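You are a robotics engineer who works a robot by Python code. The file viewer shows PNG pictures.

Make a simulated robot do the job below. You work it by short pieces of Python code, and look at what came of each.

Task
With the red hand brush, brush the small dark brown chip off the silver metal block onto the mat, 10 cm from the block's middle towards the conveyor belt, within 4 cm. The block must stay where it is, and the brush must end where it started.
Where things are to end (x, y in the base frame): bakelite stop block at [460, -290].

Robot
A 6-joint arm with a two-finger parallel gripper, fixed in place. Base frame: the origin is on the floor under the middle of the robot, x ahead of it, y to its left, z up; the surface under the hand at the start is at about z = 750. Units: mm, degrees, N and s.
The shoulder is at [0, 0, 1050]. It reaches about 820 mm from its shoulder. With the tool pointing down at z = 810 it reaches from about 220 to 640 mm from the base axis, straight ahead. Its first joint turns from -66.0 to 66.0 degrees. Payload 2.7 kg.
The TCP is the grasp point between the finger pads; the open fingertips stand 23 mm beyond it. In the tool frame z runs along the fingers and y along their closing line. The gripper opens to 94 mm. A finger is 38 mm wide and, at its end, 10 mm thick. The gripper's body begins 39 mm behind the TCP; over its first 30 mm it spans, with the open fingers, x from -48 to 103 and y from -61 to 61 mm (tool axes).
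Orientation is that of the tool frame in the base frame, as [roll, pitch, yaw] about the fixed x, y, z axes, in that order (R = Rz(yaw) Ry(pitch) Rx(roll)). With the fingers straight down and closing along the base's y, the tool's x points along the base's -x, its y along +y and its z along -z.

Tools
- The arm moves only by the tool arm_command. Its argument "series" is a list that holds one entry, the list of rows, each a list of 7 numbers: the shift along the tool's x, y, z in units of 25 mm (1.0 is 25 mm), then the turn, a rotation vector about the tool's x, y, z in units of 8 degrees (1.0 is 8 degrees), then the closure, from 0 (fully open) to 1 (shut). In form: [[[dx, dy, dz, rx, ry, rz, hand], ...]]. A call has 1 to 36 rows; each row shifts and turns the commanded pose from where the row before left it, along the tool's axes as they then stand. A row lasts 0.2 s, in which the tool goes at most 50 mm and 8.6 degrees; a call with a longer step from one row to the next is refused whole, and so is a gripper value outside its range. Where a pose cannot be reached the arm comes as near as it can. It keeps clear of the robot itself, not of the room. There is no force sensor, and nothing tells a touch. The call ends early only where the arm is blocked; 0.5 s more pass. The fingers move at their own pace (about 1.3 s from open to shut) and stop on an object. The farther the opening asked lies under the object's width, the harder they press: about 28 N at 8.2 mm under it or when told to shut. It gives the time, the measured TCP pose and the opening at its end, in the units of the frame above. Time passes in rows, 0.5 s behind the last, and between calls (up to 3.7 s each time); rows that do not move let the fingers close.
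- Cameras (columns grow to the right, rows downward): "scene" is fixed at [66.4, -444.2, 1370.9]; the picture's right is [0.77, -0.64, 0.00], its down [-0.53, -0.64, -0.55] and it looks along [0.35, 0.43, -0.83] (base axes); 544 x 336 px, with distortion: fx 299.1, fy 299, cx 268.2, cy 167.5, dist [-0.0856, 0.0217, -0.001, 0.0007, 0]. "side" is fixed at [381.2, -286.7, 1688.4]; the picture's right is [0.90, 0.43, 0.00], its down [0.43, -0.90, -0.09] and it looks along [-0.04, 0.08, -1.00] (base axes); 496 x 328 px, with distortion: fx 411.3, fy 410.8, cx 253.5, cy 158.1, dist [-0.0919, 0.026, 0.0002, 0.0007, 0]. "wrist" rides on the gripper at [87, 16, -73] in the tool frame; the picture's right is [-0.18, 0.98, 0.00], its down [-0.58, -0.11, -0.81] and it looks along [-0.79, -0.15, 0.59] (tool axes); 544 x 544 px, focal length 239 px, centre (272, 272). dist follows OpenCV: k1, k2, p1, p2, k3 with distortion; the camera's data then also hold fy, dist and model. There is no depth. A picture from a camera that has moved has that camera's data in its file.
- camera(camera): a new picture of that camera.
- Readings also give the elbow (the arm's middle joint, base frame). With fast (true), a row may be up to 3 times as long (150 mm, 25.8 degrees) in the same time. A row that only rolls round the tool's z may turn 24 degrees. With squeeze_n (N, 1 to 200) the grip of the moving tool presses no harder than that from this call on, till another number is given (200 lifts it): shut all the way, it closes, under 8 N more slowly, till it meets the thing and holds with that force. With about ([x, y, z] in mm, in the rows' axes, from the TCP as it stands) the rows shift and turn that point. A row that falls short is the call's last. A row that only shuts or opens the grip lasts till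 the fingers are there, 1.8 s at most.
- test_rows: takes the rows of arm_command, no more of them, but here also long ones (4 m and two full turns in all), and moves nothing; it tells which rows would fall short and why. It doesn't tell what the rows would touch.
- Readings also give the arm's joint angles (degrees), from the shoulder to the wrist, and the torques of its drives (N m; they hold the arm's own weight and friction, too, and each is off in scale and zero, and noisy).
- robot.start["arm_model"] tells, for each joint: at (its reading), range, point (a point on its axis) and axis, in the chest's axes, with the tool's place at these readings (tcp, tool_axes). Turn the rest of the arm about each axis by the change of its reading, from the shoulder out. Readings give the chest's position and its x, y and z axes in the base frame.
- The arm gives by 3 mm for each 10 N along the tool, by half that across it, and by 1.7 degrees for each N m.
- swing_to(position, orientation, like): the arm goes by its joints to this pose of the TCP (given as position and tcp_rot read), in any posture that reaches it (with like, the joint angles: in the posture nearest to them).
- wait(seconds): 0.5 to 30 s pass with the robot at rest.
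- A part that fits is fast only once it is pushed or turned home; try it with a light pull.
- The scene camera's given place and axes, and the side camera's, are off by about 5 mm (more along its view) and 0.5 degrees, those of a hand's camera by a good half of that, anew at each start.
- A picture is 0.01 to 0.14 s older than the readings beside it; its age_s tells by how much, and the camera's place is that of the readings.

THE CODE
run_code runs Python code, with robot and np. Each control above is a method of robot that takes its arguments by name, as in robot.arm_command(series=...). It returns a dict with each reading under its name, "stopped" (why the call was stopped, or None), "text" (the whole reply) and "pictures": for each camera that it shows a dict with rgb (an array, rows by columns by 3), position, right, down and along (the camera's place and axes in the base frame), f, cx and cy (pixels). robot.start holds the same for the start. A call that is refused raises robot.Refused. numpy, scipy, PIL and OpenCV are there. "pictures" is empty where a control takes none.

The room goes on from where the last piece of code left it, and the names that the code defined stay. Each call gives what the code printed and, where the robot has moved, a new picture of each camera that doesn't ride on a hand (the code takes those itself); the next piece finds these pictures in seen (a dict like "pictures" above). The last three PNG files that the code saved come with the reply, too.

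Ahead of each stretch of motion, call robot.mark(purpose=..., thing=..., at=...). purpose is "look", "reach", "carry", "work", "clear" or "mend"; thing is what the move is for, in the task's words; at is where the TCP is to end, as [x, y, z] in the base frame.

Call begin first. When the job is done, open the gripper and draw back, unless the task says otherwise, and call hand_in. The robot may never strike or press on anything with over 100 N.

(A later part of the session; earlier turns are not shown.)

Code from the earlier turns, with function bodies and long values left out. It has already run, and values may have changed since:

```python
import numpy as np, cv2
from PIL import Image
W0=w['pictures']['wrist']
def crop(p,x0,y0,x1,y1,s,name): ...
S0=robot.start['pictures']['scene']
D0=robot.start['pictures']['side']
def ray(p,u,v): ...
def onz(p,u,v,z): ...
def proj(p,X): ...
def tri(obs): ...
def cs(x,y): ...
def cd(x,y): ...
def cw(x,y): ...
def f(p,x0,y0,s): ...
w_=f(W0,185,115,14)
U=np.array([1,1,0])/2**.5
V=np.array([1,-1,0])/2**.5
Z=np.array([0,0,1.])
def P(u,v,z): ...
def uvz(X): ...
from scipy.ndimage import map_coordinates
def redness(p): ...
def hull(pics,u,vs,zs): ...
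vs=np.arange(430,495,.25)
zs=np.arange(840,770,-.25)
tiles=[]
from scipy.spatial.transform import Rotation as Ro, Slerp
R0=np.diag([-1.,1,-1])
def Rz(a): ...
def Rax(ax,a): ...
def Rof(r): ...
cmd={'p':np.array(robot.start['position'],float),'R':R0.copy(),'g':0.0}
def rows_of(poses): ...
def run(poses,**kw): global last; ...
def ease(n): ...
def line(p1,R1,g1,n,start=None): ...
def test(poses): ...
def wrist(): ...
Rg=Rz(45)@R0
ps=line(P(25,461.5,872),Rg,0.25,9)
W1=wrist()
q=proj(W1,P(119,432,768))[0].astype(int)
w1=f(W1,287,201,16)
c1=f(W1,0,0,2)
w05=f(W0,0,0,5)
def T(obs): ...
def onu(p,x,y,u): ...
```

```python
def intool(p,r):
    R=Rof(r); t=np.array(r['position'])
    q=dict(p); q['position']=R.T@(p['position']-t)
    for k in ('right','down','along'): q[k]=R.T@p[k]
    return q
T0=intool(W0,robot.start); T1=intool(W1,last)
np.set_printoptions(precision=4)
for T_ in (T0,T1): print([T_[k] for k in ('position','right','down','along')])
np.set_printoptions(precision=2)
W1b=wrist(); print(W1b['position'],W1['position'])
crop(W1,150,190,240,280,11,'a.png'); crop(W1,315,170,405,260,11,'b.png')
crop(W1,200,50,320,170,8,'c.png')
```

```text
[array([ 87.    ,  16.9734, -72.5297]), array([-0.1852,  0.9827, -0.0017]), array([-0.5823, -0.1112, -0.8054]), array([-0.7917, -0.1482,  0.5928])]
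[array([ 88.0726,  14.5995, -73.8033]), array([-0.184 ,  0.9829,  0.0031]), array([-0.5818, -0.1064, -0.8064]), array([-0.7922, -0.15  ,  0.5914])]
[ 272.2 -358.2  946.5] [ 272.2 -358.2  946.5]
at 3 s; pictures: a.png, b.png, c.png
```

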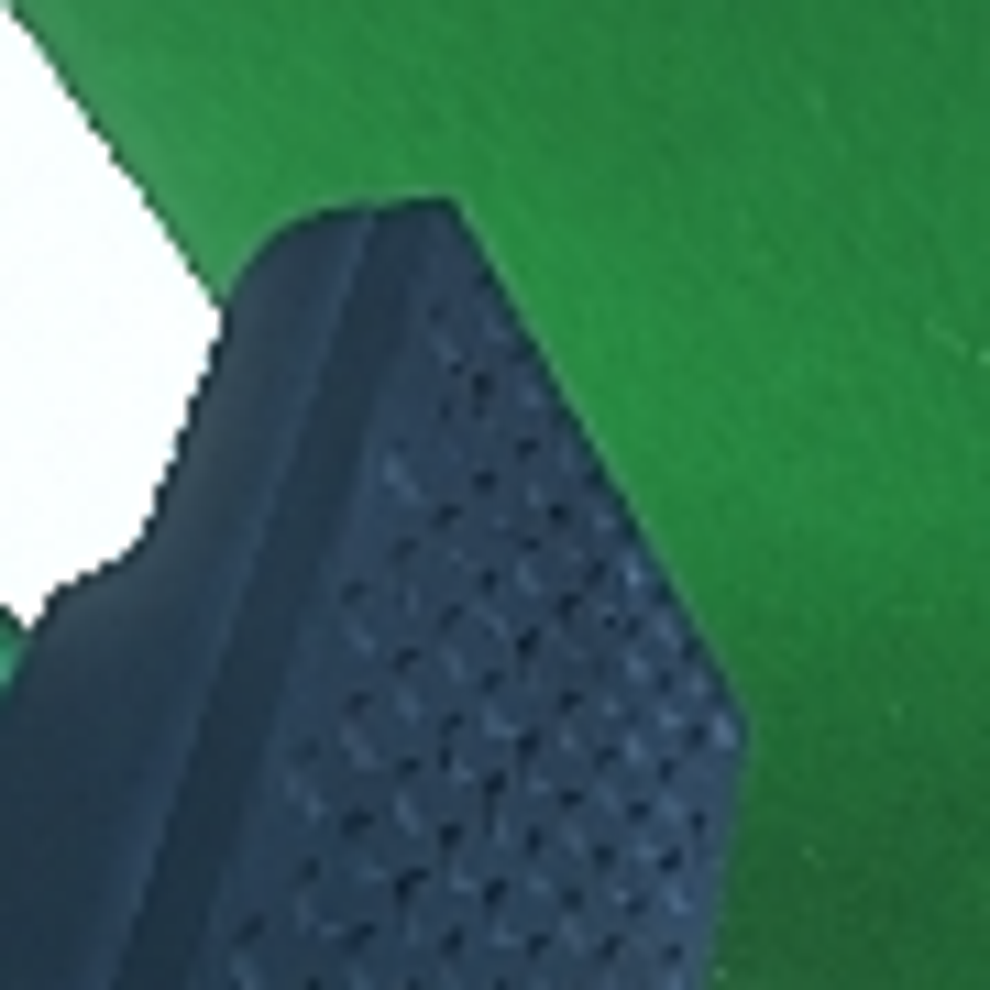

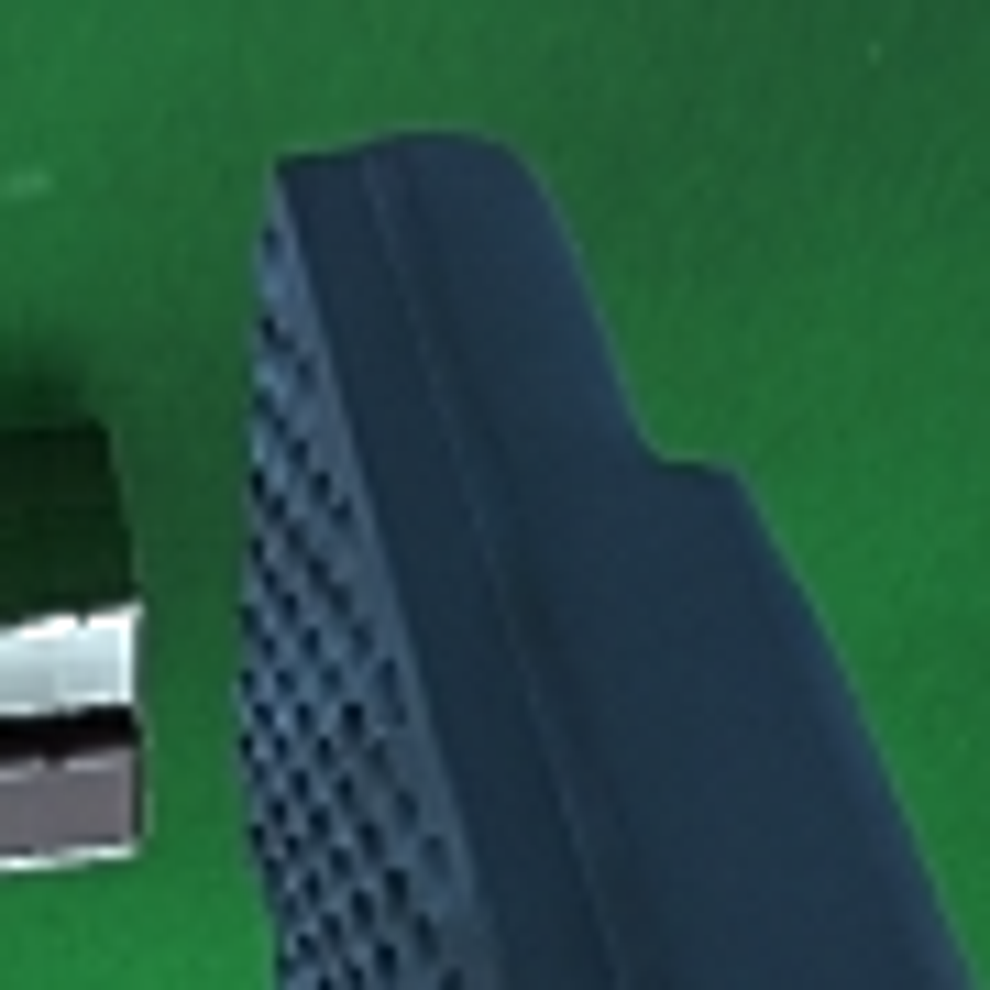

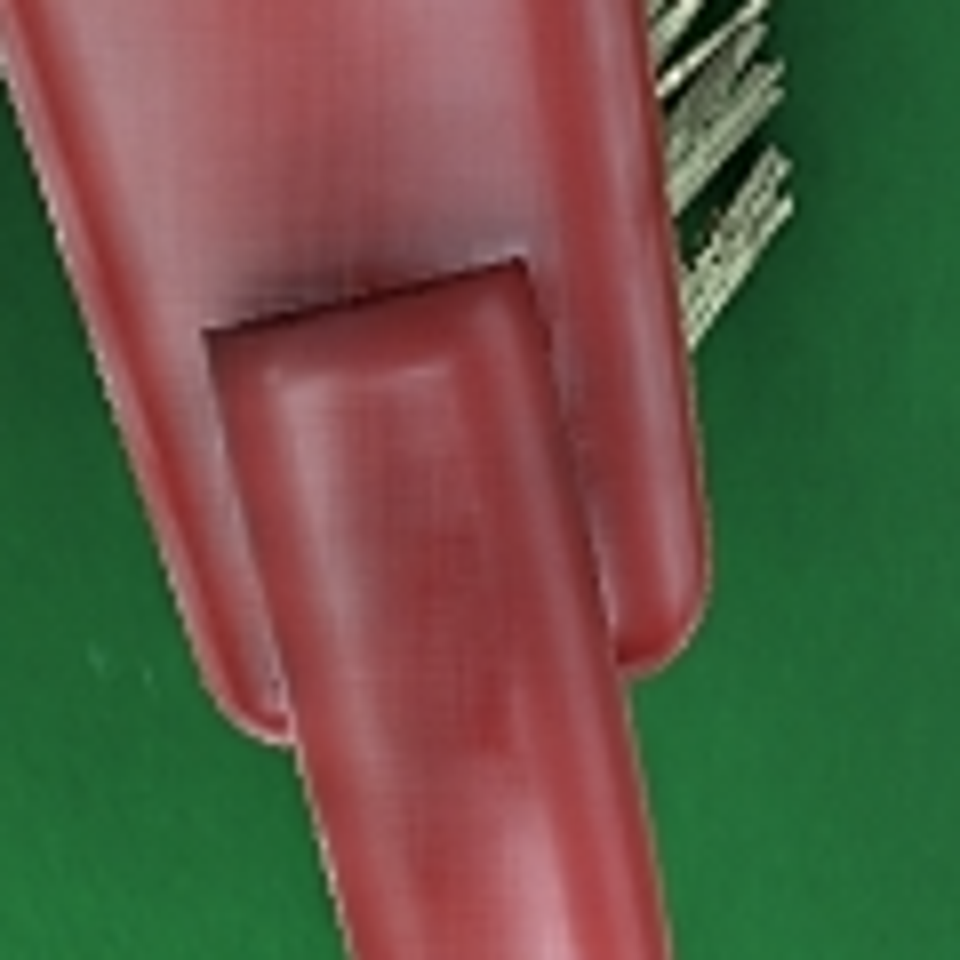

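```python
TC=dict(W1); TC['position']=np.array([87.3,16,-73.1])
for k in ('right','down','along'): TC[k]=(T0[k]+T1[k])/2
fl=f(TC,150,190,11); fr=f(TC,315,170,11)
for a,b in [((455,200),(275,160)),((748,725),(237,690))]:
    for z in (21,23,25):
        A=onz(*fl(*a),z);B=onz(*fr(*b),z); print(z,A,B,'mid',(A+B)/2,'w',B[1]-A[1])
# screws on the body: symmetric pairs
ct=f(TC,0,0,2)
def onx(p,u,v,x):
    o,r=ray(p,u,v); return o+r*(x-o[0])/r[0]
for x in (15,20,25):
    print(x,[onx(*ct(*q),x) for q in [(236,690),(347,683),(659,662),(807,653)]])
for z in (60,63):
  for y in (300,360,450,500):
    row=redness(W1)[y//2]; xs=np.nonzero(row>15)[0]; xs=xs[(xs>200)&(xs<320)]
    a=onz(TC,xs.min()-.5,y//2,z); b=onz(TC,xs.max()+.5,y//2,z); print(z,(a+b)/2,b[1]-a[1])
```

```text
21 [ 20.65 -36.76  21.  ] [20.6  33.88 21.  ] mid [20.63 -1.44 21.  ] w 70.63617113179868
23 [ 19.24 -37.88  23.  ] [19.18 34.26 23.  ] mid [19.21 -1.81 23.  ] w 72.13747126212385
25 [ 17.82 -39.    25.  ] [17.77 34.64 25.  ] mid [17.79 -2.18 25.  ] w 73.638771392449
21 [-15.79 -37.11  21.  ] [-9.19 33.19 21.  ] mid [-12.49  -1.96  21.  ] w 70.29889780365471
23 [-17.98 -38.23  23.  ] [-11.24  33.56  23.  ] mid [-14.61  -2.34  23.  ] w 71.79302953168138
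25 [-20.17 -39.36  25.  ] [-13.29  33.92  25.  ] mid [-16.73  -2.72  25.  ] w 73.28716125970806
15 [array([ 15.  , -53.47, -43.65]), array([ 15.  , -31.98, -43.82]), array([ 15.  ,  20.41, -44.01]), array([ 15.  ,  41.82, -44.24])]
20 [array([ 20.  , -48.67, -45.69]), array([ 20.  , -28.66, -45.84]), array([ 20.  ,  20.1 , -46.02]), array([ 20.  ,  40.03, -46.23])]
25 [array([ 25.  , -43.86, -47.73]), array([ 25.  , -25.34, -47.87]), array([ 25.  ,  19.8 , -48.03]), array([ 25.  ,  38.24, -48.23])]
60 [22.97 -3.22 60.  ] 22.91783389708541
60 [ 4.23 -3.45 60.  ] 23.667006264996527
60 [-33.31  -4.08  60.  ] 23.345637874316783
60 [-61.51  -4.79  60.  ] 23.012571084538585
63 [21.52 -3.65 63.  ] 23.43438913142993
63 [ 2.36 -3.89 63.  ] 24.200447427994195
63 [-36.03  -4.54  63.  ] 23.87183557246066
63 [-64.86  -5.26  63.  ] 23.531261642416993
at 3 s; pictures: none, as the robot has not moved
```

```python
pg=P(25,463.5,809)
r=run(line(pg,Rg,0.32,5))
W2=wrist(); print(uvz(W2['position']))
crop(W2,0,0,544,544,2,'a.png')
q=proj(W2,P(119,433,768))[0].astype(int); print(q)
crop(W2,q[0]-30,q[1]-30,q[0]+30,q[1]+30,16,'b.png')
for z in (-3,0,3):
  for y in (215,240,265,290):
    row=redness(W2)[y]; xs=np.nonzero(row>15)[0]; xs=xs[(xs>180)&(xs<320)]
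    if len(xs):
        a=onz(TC,xs.min()-.5,y,z); b=onz(TC,xs.max()+.5,y,z); print(z,(a+b)/2,b[1]-a[1])
```

```text
t 4.1 stopped None uvz [ 24.89 464.   808.6 ] cmd [ 25.  463.5 809. ] roterr(uvz) [0.3, 0.1, -0.1] w 63.8
 joints [35.9, 50.2, 0.0, 96.5, 0.3, 33.4, -81.0] torq [-0.01, -12.83, 0.13, -3.81, -0.45, -0.11, 0.06]
[-62.44 448.52 882.2 ]
[327 284]
-3 [30.13 -1.44 -3.  ] 25.74326586484392
-3 [16.3  -0.15 -3.  ] 23.074601197368544
-3 [-0.84 -1.08 -3.  ] 22.018617561512915
-3 [-23.78  -0.41  -3.  ] 23.340749815711995
0 [27.69 -2.19  0.  ] 26.844974817690307
0 [13.26 -0.84  0.  ] 24.0621019618779
0 [-4.62 -1.81  0.  ] 22.960926444316605
0 [-28.54  -1.11   0.  ] 24.33964067801065
3 [25.24 -2.93  3.  ] 27.946683770536694
3 [10.22 -1.53  3.  ] 25.04960272638725
3 [-8.39 -2.54  3.  ] 23.9032353271203
3 [-33.29  -1.81   3.  ] 25.33853154030931
at 4 s; pictures: scene, side, a.png, b.png
```

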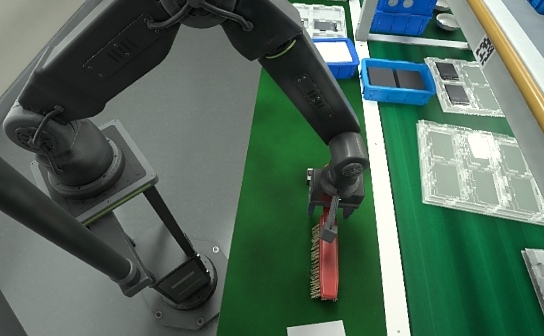

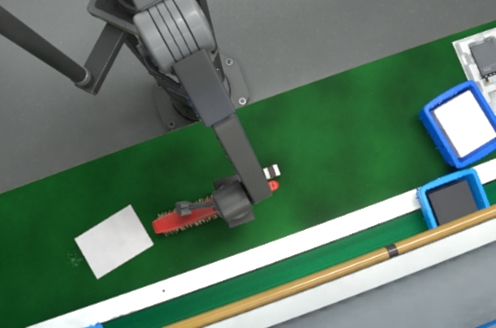

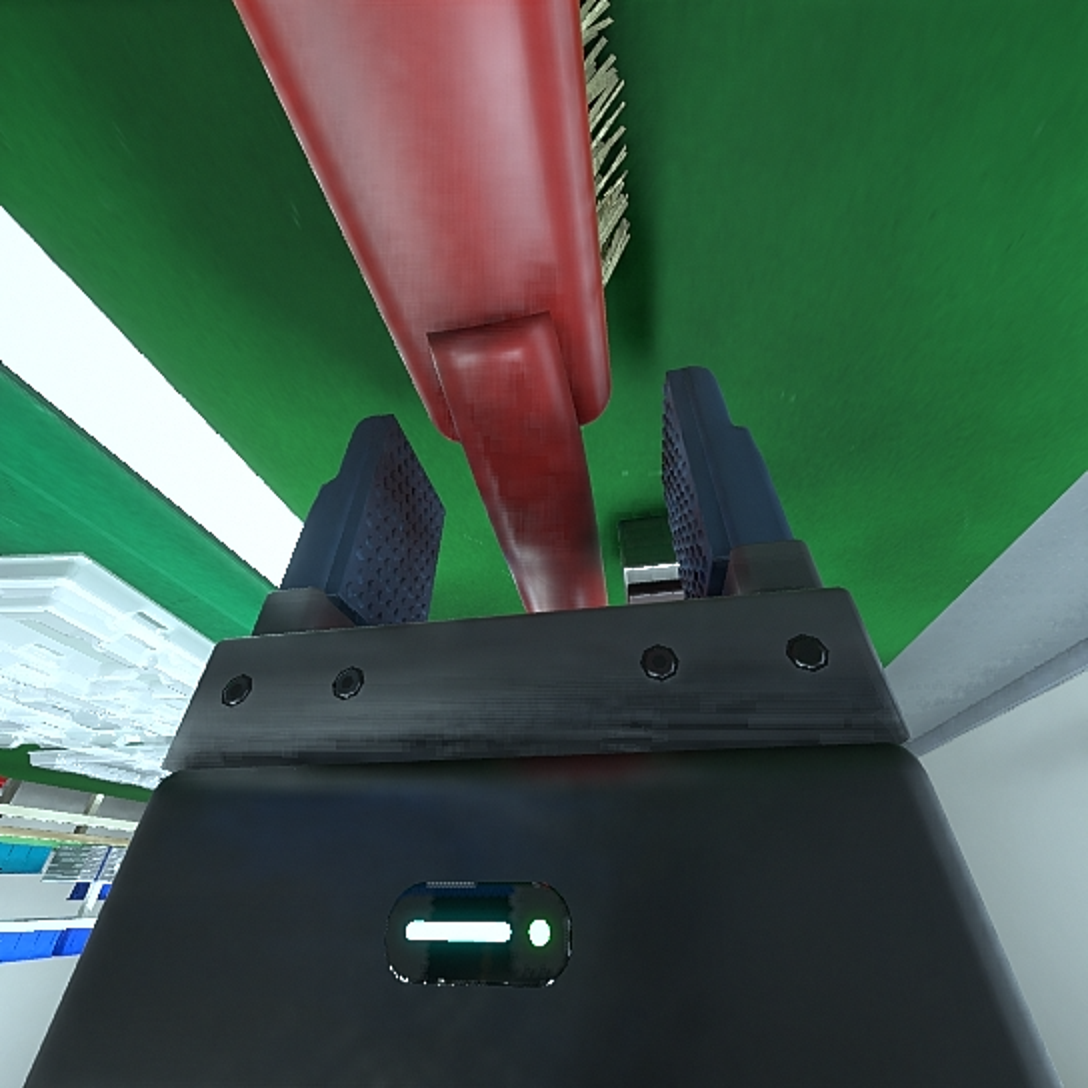

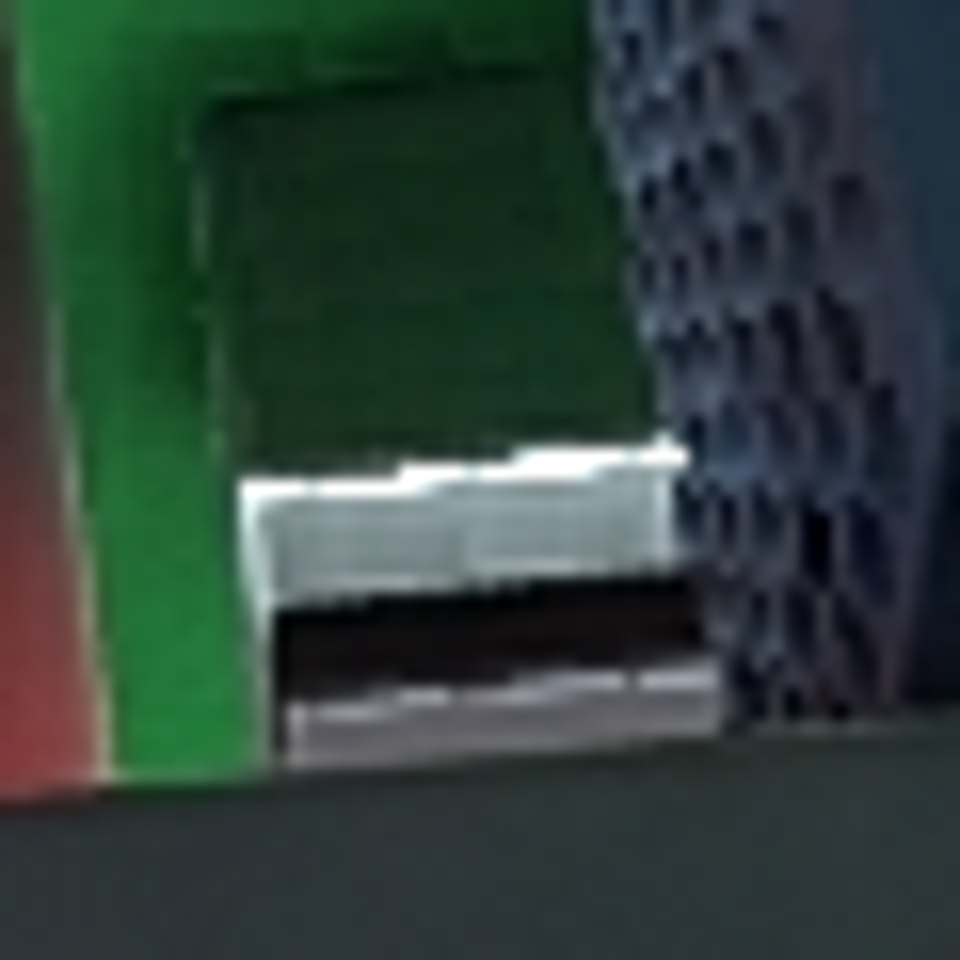

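```python
def cam_at(img,p,R):
    q=dict(img); q['position']=p+R@TC['position']
    for k in ('right','down','along'): q[k]=R@TC[k]
    return q
C1=cam_at(W1,P(25,461.5,872),Rg); C2=cam_at(W2,pg,Rg)
a1=f(C1,287,201,16); a2=f(C2,297,254,16)
print('bot',T([a1(212,172),a2(197,105)]),'top',T([a1(235,445),a2(238,480)]))
print('chipbot',T([a1(272,572),a2(272,608)]),'chiptop',T([a1(275,645),a2(280,712)]))
for zm in (749,750,752):
    for nm,a,b,t,cb,ct_ in (('1',a1,(410,143),(445,415),(460,550),(460,615)),('2',a2,(420,78),(460,460),(480,588),(490,688))):
        B=uvz(onz(*a(*b),zm)); Tp=onu(*a(*t),B[0]); Cb=uvz(onz(*a(*cb),Tp[2])); Ct=onu(*a(*ct_),Cb[0])
        print(zm,nm,'u',B[0].round(1),'block h',(Tp[2]-zm).round(2),'chip u',Cb[0].round(1),'chip h',(Ct[2]-Cb[2]).round(2))
r=run([(pg,Rg,1.0)])
W3=wrist(); crop(W3,0,0,544,544,2,'a.png')
bl=np.stack([W2['rgb'][...,0],W3['rgb'][...,0],W3['rgb'][...,0]],-1)
Image.fromarray(bl[:330,90:420]).resize((990,990),Image.BICUBIC).save('b.png')
```

```text
bot (array([ 95.39, 446.54, 756.1 ]), [0.6, 0.6]) top (array([ 97.44, 446.75, 778.3 ]), [0.7, 0.7])
chipbot (array([106.21, 445.62, 780.4 ]), [0.6, 0.6]) chiptop (array([106.14, 445.83, 786.5 ]), [0.6, 0.6])
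749 1 u 101.5 block h 25.0 chip u 113.0 chip h 5.5
749 2 u 104.2 block h 24.94 chip u 116.8 chip h 6.12
750 1 u 100.6 block h 24.87 chip u 112.1 chip h 5.47
750 2 u 102.9 block h 24.76 chip u 115.5 chip h 6.08
752 1 u 99.0 block h 24.62 chip u 110.3 chip h 5.41
752 2 u 100.4 block h 24.38 chip u 112.8 chip h 5.98
t 5.3 stopped None uvz [ 25.95 463.51 809.1 ] cmd [ 25.  463.5 809. ] roterr(uvz) [0.3, 0.1, -0.1] w 21.7
 joints [35.9, 50.1, 0.0, 96.6, 0.3, 33.5, -81.0] torq [0.18, -12.55, 0.34, -4.23, -0.44, -0.1, 0.02]
at 5 s; pictures: scene, side, a.png, b.png
```

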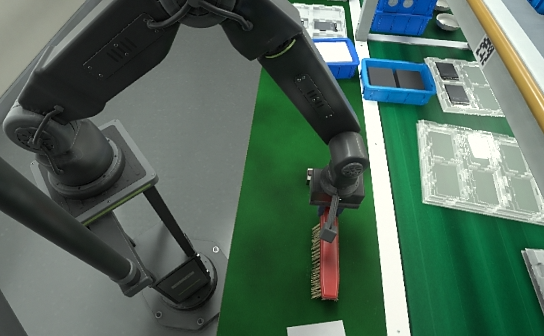

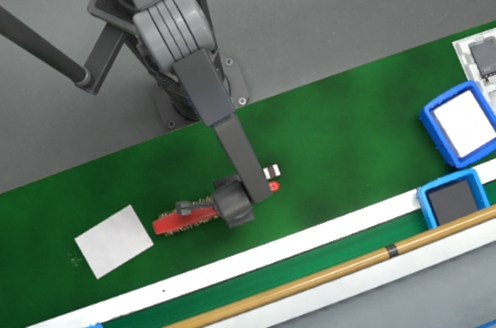

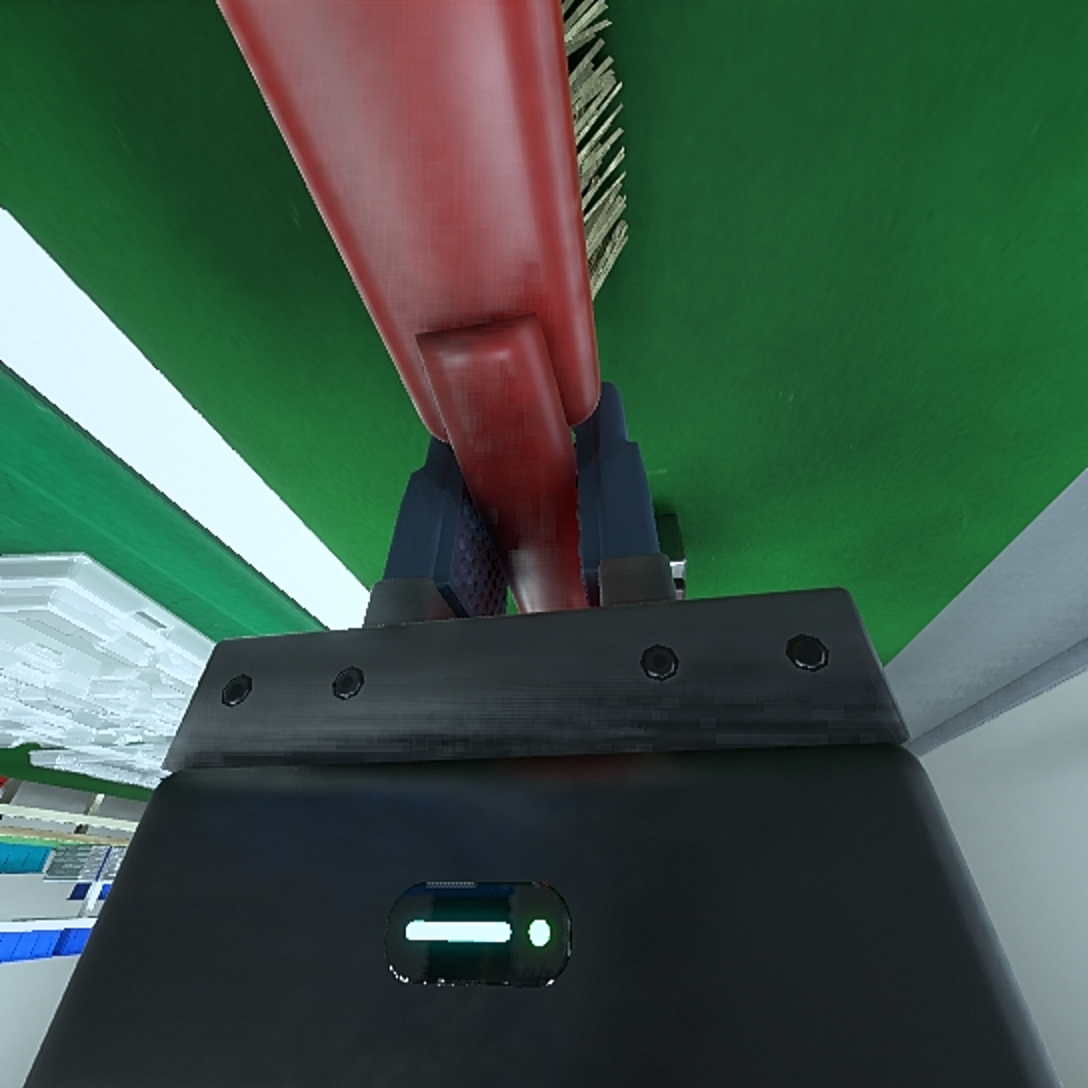

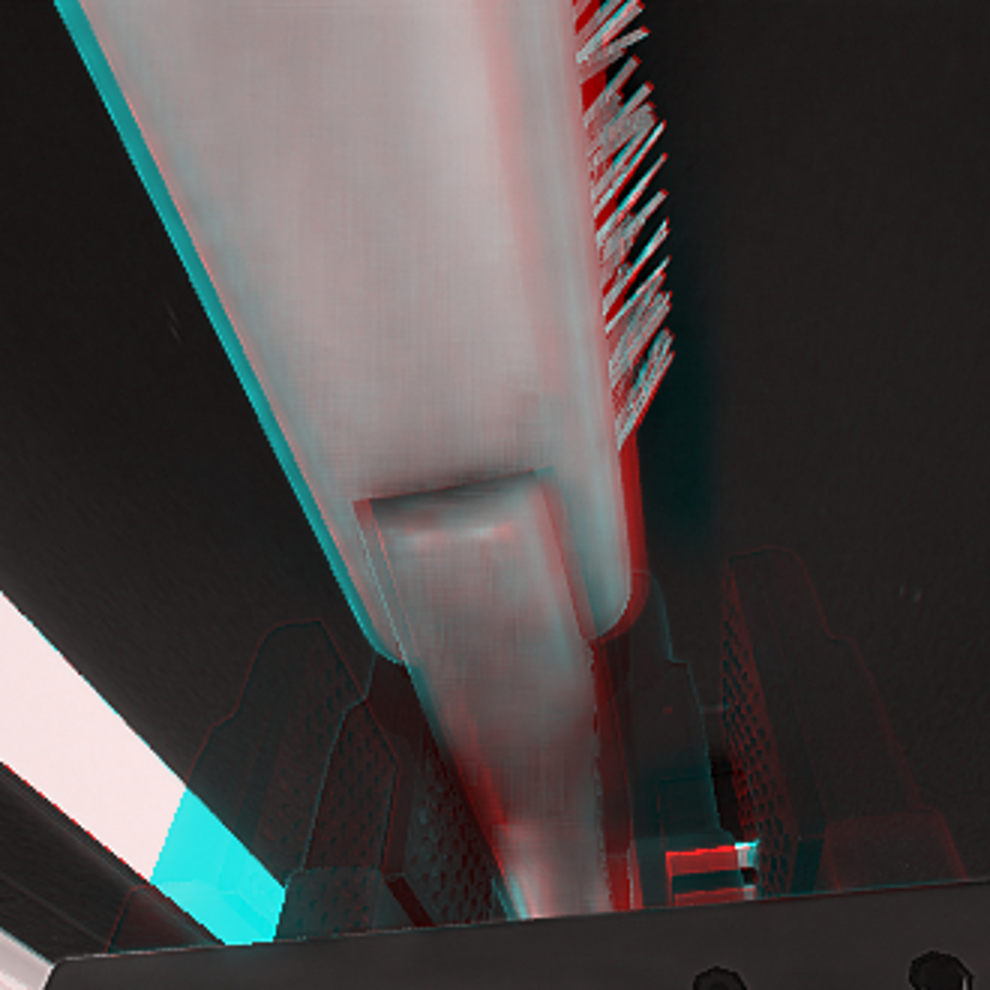

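```python
def sim(Vs,mu,zeta,L=24e-3,H=6e-3,hb=25e-3,wb=12.5e-3,wn=600.):
    # planar chip, unit mass, vectorised over speeds; starts with its centre at the block's edge
    Vs=np.array(Vs,float);n=len(Vs);I=(L*L+H*H)/12;dt=2e-5
    x=np.zeros(n);z=np.full(n,hb+H/2);th=np.zeros(n);vx=Vs.copy();vz=np.zeros(n);om=np.zeros(n)
    k=wn**2;c=2*zeta*wn
    cs_=[(-L/2,-H/2),(L/2,-H/2),(L/2,H/2),(-L/2,H/2)]
    for i in range(int(.5/dt)):
        C,S=np.cos(th),np.sin(th);fx=np.zeros(n);fz=np.full(n,-9.81);tq=np.zeros(n)
        def con(rx,rz,nx,nz,pen,m):
            nonlocal fx,fz,tq
            px=vx-om*rz;pz=vz+om*rx;me=1/(1+(rx*nz-rz*nx)**2/I)
            N=np.where(pen>0,np.maximum(0,me*(k*pen-c*(px*nx+pz*nz))),0)
            vt=px*nz-pz*nx;Ft=-np.clip(vt*3000,-m*N,m*N)
            ax=N*nx+Ft*nz;az=N*nz-Ft*nx;fx=fx+ax;fz=fz+az;tq=tq+rx*az-rz*ax
        for a,b in cs_:
            rx=C*a-S*b;rz=S*a+C*b
            con(rx,rz,0,1,-(z+rz),mu)
            con(rx,rz,1,0,np.where((z+rz<hb-1e-3),-(x+rx),-1),.4)
        rx=-x;rz=hb-z;a=C*rx+S*rz;b=-S*rx+C*rz
        con(rx,rz,-S,C,np.where((abs(a)<L/2)&(b<0),b+H/2,-1),.4)
        vx+=fx*dt;vz+=fz*dt;om+=tq/I*dt;x+=vx*dt;z+=vz*dt;th+=om*dt
    return (x+wb)*1e3,np.degrees(th)
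Vs=[.1,.2,.25,.3,.4,.5,.6,.75,.9,1.0]
print(Vs)
for mu in (.5,.9):
    for zeta in (1,.4):
        x,th=sim(Vs,mu,zeta); print(mu,zeta,x.round(0),th.round(-1))
for rz in (3,3.2,6,9):
    for fast in (False,True):
        try: print(rz,fast,robot.test_rows(series=[[[0,0,0,0,0,rz,1]]],**({'fast':True} if fast else {}))['text'])
        except Exception as e: print(rz,fast,'ERR',e)
```

```text
[0.1, 0.2, 0.25, 0.3, 0.4, 0.5, 0.6, 0.75, 0.9, 1.0]
0.5 1 [ 32.  44.  24.  25.  42.  52.  63.  83. 108. 128.] [-180. -180.  -30.   -0.    0.   -0.    0.    0.    0.    0.]
0.5 0.4 [ 32.  44.  25.  25.  41.  52.  63.  83. 108. 128.] [-180. -180.   -0.    0.    0.    0.   -0.   -0.   -0.   -0.]
0.9 1 [32. 44. 24. 25. 34. 43. 56. 70. 83. 94.] [-180. -180.  -30.   -0.   -0.   -0.   -0.   -0.   -0.    0.]
0.9 0.4 [32. 44. 24. 25. 32. 42. 55. 69. 83. 94.] [-180. -180.  -30.    0.   -0.    0.    0.    0.    0.    0.]
3 False every row is in reach
3 True every row is in reach
3.2 False every row is in reach
3.2 True every row is in reach
6 False every row is in reach
6 True every row is in reach
9 False every row is in reach
9 True every row is in reach
at 5 s; pictures: scene, side
```

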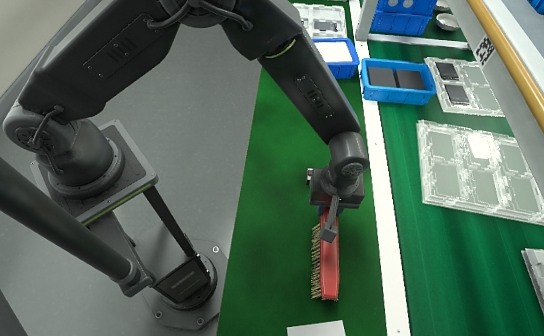

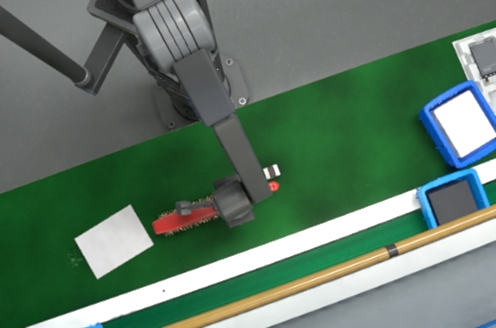

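```python
def sim2(Vs,mu,mb,mp,wn,zeta=1.,L=24e-3,H=6e-3,hb=25e-3,wb=12.5e-3,gap=2.7e-3):
    Vs,mu,mb,mp,wn=[np.array(a,float).ravel() for a in np.broadcast_arrays(Vs,mu,mb,mp,wn)]
    n=len(Vs);I=(L*L+H*H)/12;dt=2.5e-5
    x=np.zeros(n);z=np.full(n,hb+H/2);th=np.zeros(n);vx=Vs.copy();vz=np.zeros(n);om=np.zeros(n)
    k=wn**2;c=2*zeta*wn;xp=x-L/2
    cs_=[(-L/2,-H/2),(L/2,-H/2),(L/2,H/2),(-L/2,H/2)]
    for i in range(int(.7/dt)):
        C,S=np.cos(th),np.sin(th);fx=np.zeros(n);fz=np.full(n,-9.81);tq=np.zeros(n)
        vp=np.where(xp<0.012,Vs,0);xp=xp+vp*dt
        def con(rx,rz,nx,nz,pen,m,ov=0):
            nonlocal fx,fz,tq
            if not (pen>0).any(): return
            px=vx-om*rz-ov;pz=vz+om*rx;me=1/(1+(rx*nz-rz*nx)**2/I)
            N=np.where(pen>0,np.maximum(0,me*(k*pen-c*(px*nx+pz*nz))),0)
            vt=px*nz-pz*nx;Ft=-np.clip(vt*3000,-m*N,m*N)
            ax=N*nx+Ft*nz;az=N*nz-Ft*nx;fx=fx+ax;fz=fz+az;tq=tq+rx*az-rz*ax
        for a,b in cs_:
            rx=C*a-S*b;rz=S*a+C*b
            con(rx,rz,0,1,-(z+rz),mu)
            con(rx,rz,1,0,np.where((z+rz<hb-1e-3),-(x+rx),-1),mb)
            pen=xp-(x+rx);con(rx,rz,1,0,np.where((z+rz-hb-gap>pen),pen,-1),mp,vp)
        rx=-x;rz=hb-z;a=C*rx+S*rz;b=-S*rx+C*rz
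        con(rx,rz,-S,C,np.where((abs(a)<L/2)&(b<0),b+H/2,-1),mb)
        rx=xp-x;rz=hb+gap-z;a=C*rx+S*rz;b=-S*rx+C*rz
        con(rx,rz,C,S,np.where((abs(b)<H/2)&(a<0)&(a+L/2<H/2-b),a+L/2,-1),mp,vp)
        vx+=fx*dt;vz+=fz*dt;om+=tq/I*dt;x+=vx*dt;z+=vz*dt;th+=om*dt
    return x*1e3,np.degrees(th)
Vs=np.array([.03,.05,.08,.1,.125,.15,.175,.2,.225,.25,.3,.35])
par=np.array([(m,b,p,w) for m in (.5,.9) for b,p in ((.3,.5),(.6,.9)) for w in (200,600)])
print(Vs)
for L in (24e-3,12e-3):
    x,th=sim2(Vs[None,:],par[:,0:1],par[:,1:2],par[:,2:3],par[:,3:4],L=L)
    print('L',L,'centre from block face')
    for p_,a,b in zip(par,x.reshape(len(par),-1),th.reshape(len(par),-1)): print(p_,a.round().astype(int),(b/90).round(1))
```

```text
[0.03 0.05 0.08 0.1  0.12 0.15 0.17 0.2  0.23 0.25 0.3  0.35]
L 0.024 centre from block face
[  0.5   0.3   0.5 200. ] [24 26 29 31 18 11 12 12 12 14 21 29] [-2.  -2.  -2.  -2.  -1.  -0.5  0.   0.   0.   0.   0.   0. ]
[  0.5   0.3   0.5 600. ] [24 26 29 31 10 11 12 13 12 14 23 29] [-2.  -2.  -2.  -2.  -0.6 -0.5  0.   0.  -0.  -0.  -0.  -0. ]
[  0.5   0.6   0.9 200. ] [26 28  9 10 11 11 12 12 13 14 21 29] [-2.  -2.  -0.6 -0.6 -0.5 -0.4  0.   0.   0.   0.   0.   0. ]
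[  0.5   0.6   0.9 600. ] [26 28  9 10 11 12 12 13 15 20 27 32] [-2.  -2.  -0.6 -0.5 -0.4 -0.3  0.  -0.  -0.  -0.  -0.  -0. ]
[  0.9   0.3   0.5 200. ] [24 26 29 31 18 11 12 12 12 14 18 22] [-2.  -2.  -2.  -2.  -1.  -0.5 -0.3  0.   0.   0.   0.   0. ]
[  0.9   0.3   0.5 600. ] [24 26 29 31 10 11 12 12 12 14 18 22] [-2.  -2.  -2.  -2.  -0.6 -0.5 -0.3  0.  -0.  -0.  -0.  -0. ]
[  0.9   0.6   0.9 200. ] [26 28  9 10 11 11 12 12 13 14 18 22] [-2.  -2.  -0.6 -0.6 -0.5 -0.4 -0.3  0.   0.   0.   0.   0. ]
[  0.9   0.6   0.9 600. ] [26 28  9 10 11 12 12 13 15 17 21 25] [-2.  -2.  -0.6 -0.5 -0.4 -0.3 -0.  -0.  -0.  -0.  -0.   0. ]
L 0.012 centre from block face
[  0.5   0.3   0.5 200. ] [15 15 15 17 10 22 24 27 29 32 36 40] [-2. -2. -2. -2. -1. -2. -2. -2. -2. -2. -2. -2.]
[  0.5   0.3   0.5 600. ] [14 14 15  8 11 22 26 28 30 32 27 22] [-2. -2. -2. -1. -1. -2. -2. -2. -2. -2. -1.  0.]
[  0.5   0.6   0.9 200. ] [13 14 15  8 10 12 23 26 28 31 35 39] [-2. -2. -2. -1. -1. -1. -2. -2. -2. -2. -2. -2.]
[  0.5   0.6   0.9 600. ] [15 14 15  8 11 24 26 29 31 33 28 23] [-2. -2. -2. -1. -1. -2. -2. -2. -2. -2. -1.  0.]
[  0.9   0.3   0.5 200. ] [13 14 15 17 10 22 24 26 29 31 35 39] [-2. -2. -2. -2. -1. -2. -2. -2. -2. -2. -2. -2.]
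[  0.9   0.3   0.5 600. ] [13 14 15  8 11 22 25 28 30 32 27 22] [-2. -2. -2. -1. -1. -2. -2. -2. -2. -2. -1.  0.]
[  0.9   0.6   0.9 200. ] [11 13 15  8 10 12 23 25 28 30 35 39] [-2. -2. -2. -1. -1. -1. -2. -2. -2. -2. -2. -2.]
[  0.9   0.6   0.9 600. ] [11 13 15  8 11 23 26 28 31 33 28 23] [-2. -2. -2. -1. -1. -2. -2. -2. -2. -2. -1.  0.]
at 5 s; pictures: none, as the robot has not moved
```

```python
from scipy.optimize import least_squares
def edge_x(img,y,x0,side):
    r=img['rgb'].astype(float); s=(r[y-2:y+3,:,0]-r[y-2:y+3,:,1]).mean(0)
    return s
def left_edge(img,y):
    r=img['rgb'].astype(float); s=(r[y-1:y+2,:,0]-r[y-1:y+2,:,1]).mean(0)
    xs=np.nonzero(s[90:300]>25)[0]+90; x=xs.min()
    lo=np.median(s[x-9:x-4]); hi=s[x+2:x+4].mean(); seg=np.clip((s[x-4:x+2]-lo)/(hi-lo),0,1)
    return x+1.5-seg.sum()
def right_edge(img,y):
    r=img['rgb'].astype(float); s=(r[y-1:y+2,:,0]-r[y-1:y+2,:,1]).mean(0)
    xs=np.nonzero(s[200:320]>25)[0]+200; x=xs.max()
    lo=np.median(s[x+4:x+8]); hi=s[x-3:x-1].mean(); seg=np.clip((s[x-1:x+4]-lo)/(hi-lo),0,1)
    return x-1.5+seg.sum()
def gray(img):
    g=img['rgb'][...,0].astype(np.float32); g=cv2.GaussianBlur(g,(0,0),.7); return np.clip((g-cv2.GaussianBlur(g,(0,0),4))*1.5+128,0,255).astype(np.uint8)
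pts=np.float32([[297,12],[300,30],[304,45],[306,62],[306,80],[307,100],[308,118],[209,168],[267,158],[238,162]])
def motion(A,B,pts=pts,verbose=True):
    q,st,_=cv2.calcOpticalFlowPyrLK(gray(A),gray(B),pts.reshape(-1,1,2),None,winSize=(13,13),maxLevel=1); q=q[:,0]
    ys=[6,30,60,90,120,150,180]
    le=[(left_edge(A,y),left_edge(B,y)) for y in ys]; re_=[(right_edge(A,y),right_edge(B,y)) for y in ys]
    if verbose:
        print('flow',(q-pts).round(2).tolist()); print('left',[round(b-a,2) for a,b in le]); print('right',[round(b-a,2) for a,b in re_])
    return q,ys,le,re_
_=motion(W3,W2)
print('tips',[onz(TC,*p,59).round(1) for p in [(303,12),(312,42),(313,62),(313,87),(313,118)]])
print('root',[onz(TC,*p,-2).round(1) for p in pts[7:]])
print('head end',[onz(TC,*p,2).round(1) for p in [(290,212),(220,221)]])
im=np.hstack([W2['rgb'][0:180,190:330],W3['rgb'][0:180,190:330]])
Image.fromarray(im).resize((1400,900),Image.BICUBIC).save('a.png')
```

```text
flow [[2.069999933242798, -1.0700000524520874], [1.4800000190734863, -0.6600000262260437], [1.2599999904632568, -0.6200000047683716], [1.3799999952316284, -0.6700000166893005], [1.0499999523162842, -0.28999999165534973], [1.1699999570846558, -0.5199999809265137], [0.7099999785423279, 0.9800000190734863], [5.739999771118164, -0.46000000834465027], [6.590000152587891, -0.25], [2.8299999237060547, 0.1899999976158142]]
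left [np.float64(8.06), np.float64(7.99), np.float64(7.48), np.float64(6.88), np.float64(6.07), np.float64(5.81), np.float64(5.57)]
right [np.float64(8.9), np.float64(8.23), np.float64(7.82), np.float64(7.52), np.float64(6.57), np.float64(6.26), np.float64(5.75)]
tips [array([70.9, 24.7, 59. ]), array([62. , 27.6, 59. ]), array([55.6, 27.7, 59. ]), array([46.8, 27.3, 59. ]), array([34. , 26.7, 59. ])]
root [array([ 50.3, -11.2,  -2. ]), array([50.1,  7.4, -2. ]), array([50.6, -1.6, -2. ])]
head end [array([24.9, 11.5,  2. ]), array([ 25.6, -17.4,   2. ])]
at 5 s; pictures: a.png
```

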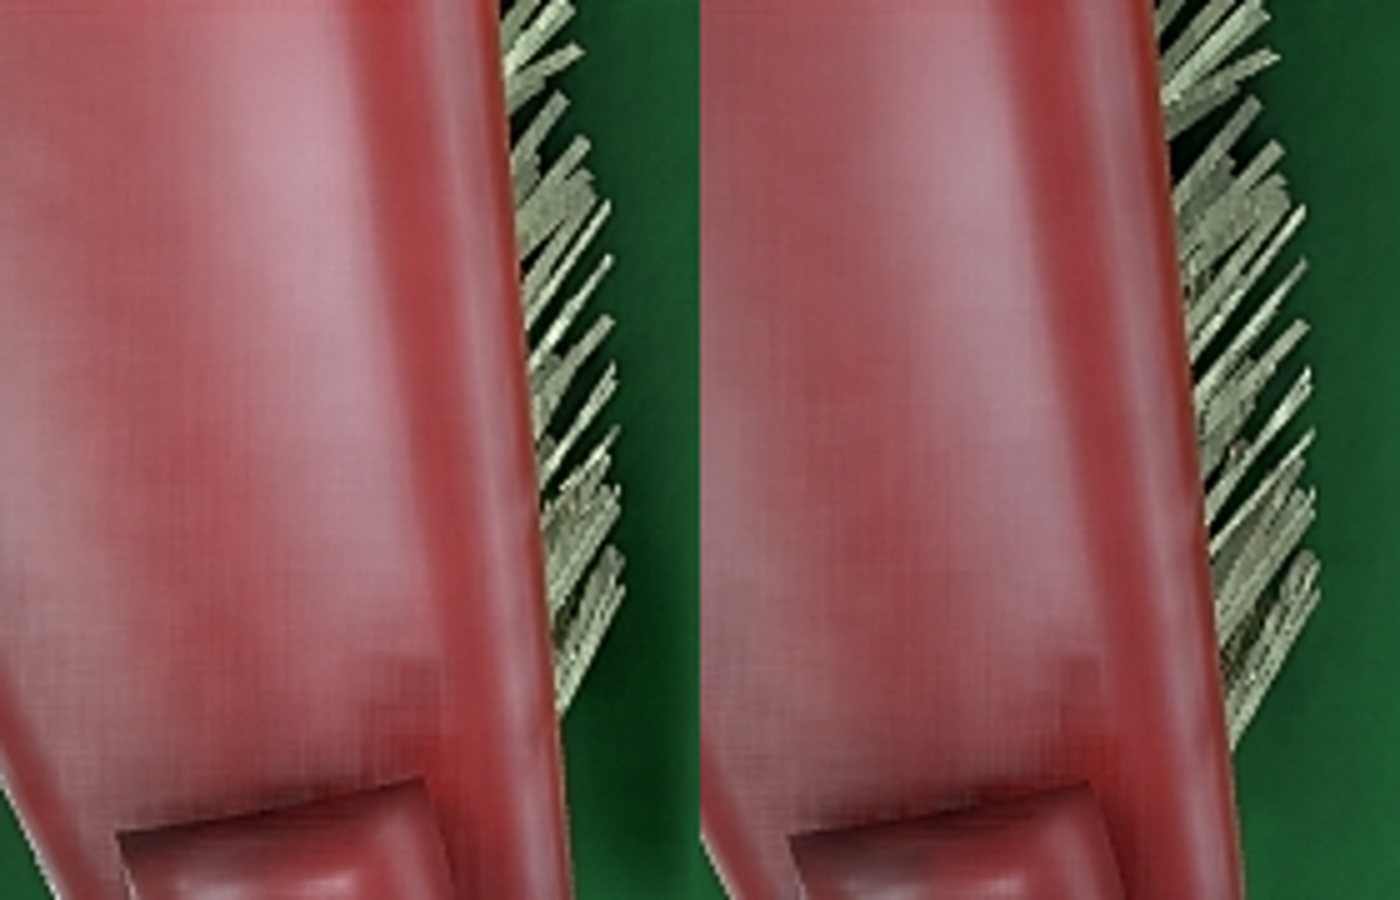

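```python
def sm(t): t=np.clip(t,0,1); return t*t*(3-2*t)
def trap(t,a=.25):
    t=np.clip(t,0,1); vm=1/(1-a)
    return np.where(t<a,vm*t*t/(2*a),np.where(t>1-a,1-vm*(1-t)**2/(2*a),vm*(t-a/2)))
def RB(yaw,roll=0,pitch=0): return Rz(yaw)@Rg@Rax([1,0,0],roll)@Rax([0,1,0],pitch)
# bristle envelope in the tool frame
gx,gy=np.meshgrid(np.linspace(27,184,80),np.linspace(-27,27,28))
BOT=np.stack([gx.ravel(),gy.ravel(),58.4-gy.ravel()*.028],1)
def boxdist(X,lo,hi):
    d=np.maximum(np.maximum(lo-X,X-hi),0); return np.linalg.norm(d,axis=1).min()
M=np.stack([U,V,Z])
BLK=(np.array([103,420.5,750]),np.array([135.5,446,775])); CHP=(np.array([113,421,775]),np.array([125.5,445.5,781]))
def report(poses,boxes):
    for p,R,g in poses:
        X=(p+BOT@R.T)@M.T
        print(uvz(p).round(1),'low',X[:,2].min().round(1),[round(boxdist(X,*b),1) for b in boxes])
n=16; ps=[]
for t in np.arange(1,n+1)/n:
    s=sm((t-.06)/.86); y=float(trap((t-.06)/.94))
    ps.append((P(25+(205-25)*s,463.5+(335-463.5)*s,809+50*sm(t/.28)-22.2*sm((t-.74)/.26)),RB(90*y,2.2*y),1.0))
report(ps,[BLK,CHP]); test(ps)
```

```text
[ 25.  463.5 815.4] low 756.2 [np.float64(105.0), np.float64(116.3)]
[ 27.9 461.4 830. ] low 770.9 [np.float64(102.4), np.float64(112.4)]
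[ 35.7 455.9 846.2] low 787.1 [np.float64(95.7), np.float64(105.1)]
[ 47.5 447.5 857.4] low 798.4 [np.float64(85.4), np.float64(93.6)]
[ 62.4 436.8 859. ] low 800.0 [np.float64(67.9), np.float64(75.2)]
[ 79.8 424.4 859. ] low 800.1 [np.float64(46.3), np.float64(52.1)]
[ 98.6 411.  859. ] low 800.2 [np.float64(28.0), np.float64(29.3)]
[118.1 397.  859. ] low 800.3 [np.float64(25.3), np.float64(19.3)]
[137.5 383.2 859. ] low 800.4 [np.float64(25.4), np.float64(19.4)]
[156. 370. 859.] low 800.5 [np.float64(25.5), np.float64(19.6)]
[172.6 358.1 859. ] low 800.6 [np.float64(25.6), np.float64(19.6)]
[186.7 348.1 858.9] low 800.4 [np.float64(25.4), np.float64(20.1)]
[197.3 340.5 854.8] low 796.2 [np.float64(28.1), np.float64(32.2)]
[203.6 336.  847.3] low 788.7 [np.float64(37.5), np.float64(45.5)]
[205. 335. 840.] low 781.4 [np.float64(43.1), np.float64(52.7)]
[205.  335.  836.8] low 778.2 [np.float64(44.8), np.float64(54.7)]
max step 24.0 8.0 n 16
every row is in reach
at 5 s; pictures: scene, side
```

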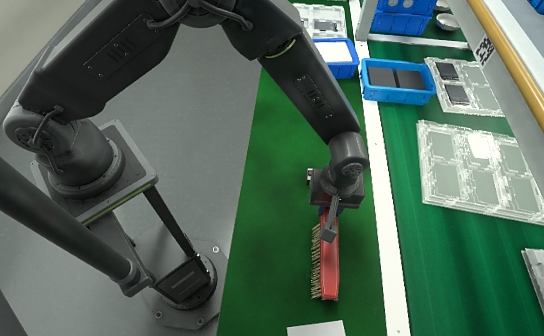

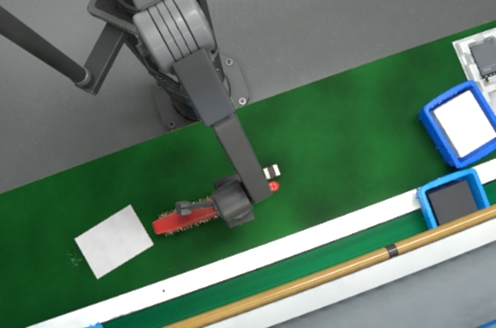

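```python
robot.mark(purpose='carry',thing='red hand brush',at=ps[-1][0].round().tolist())
r=run(ps)
W4=wrist(); print('cam',uvz(W4['position']),'exp',uvz(cmd['p']+cmd['R']@TC['position']))
crop(W4,0,0,544,544,2,'a.png')
_=motion(W3,W4)
im=np.hstack([W3['rgb'][0:180,190:330],W4['rgb'][0:180,190:330]])
Image.fromarray(im).resize((1400,900),Image.BICUBIC).save('b.png')
```

```text
t 8.8 stopped None uvz [207.47 332.76 836.5 ] cmd [205.  335.  836.8] roterr(uvz) [0.3, -0.2, -0.2] w 21.6
 joints [6.9, 38.4, 0.0, 114.9, 3.9, 25.6, -145.2] torq [-0.1, -11.77, 0.41, -4.35, -0.54, -0.25, 0.09]
cam [187.52 422.71 908.3 ] exp [186.21 422.3  909.23]
flow [[-2.640000104904175, 0.47999998927116394], [-2.8299999237060547, 0.41999998688697815], [-3.2200000286102295, 0.6600000262260437], [-2.799999952316284, 0.3400000035762787], [-2.8499999046325684, 0.2800000011920929], [-2.5799999237060547, 0.2199999988079071], [-2.619999885559082, 0.5699999928474426], [-0.3100000023841858, -0.5299999713897705], [-3.5399999618530273, -1.3300000429153442], [-24.93000030517578, 3.809999942779541]]
left [np.float64(-0.5), np.float64(0.08), np.float64(-0.17), np.float64(-0.41), np.float64(-0.46), np.float64(-0.31), np.float64(0.09)]
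right [np.float64(-0.68), np.float64(-0.83), np.float64(-0.64), np.float64(-0.13), np.float64(-0.58), np.float64(-0.23), np.float64(-0.23)]
at 9 s; pictures: scene, side, a.png, b.png
```

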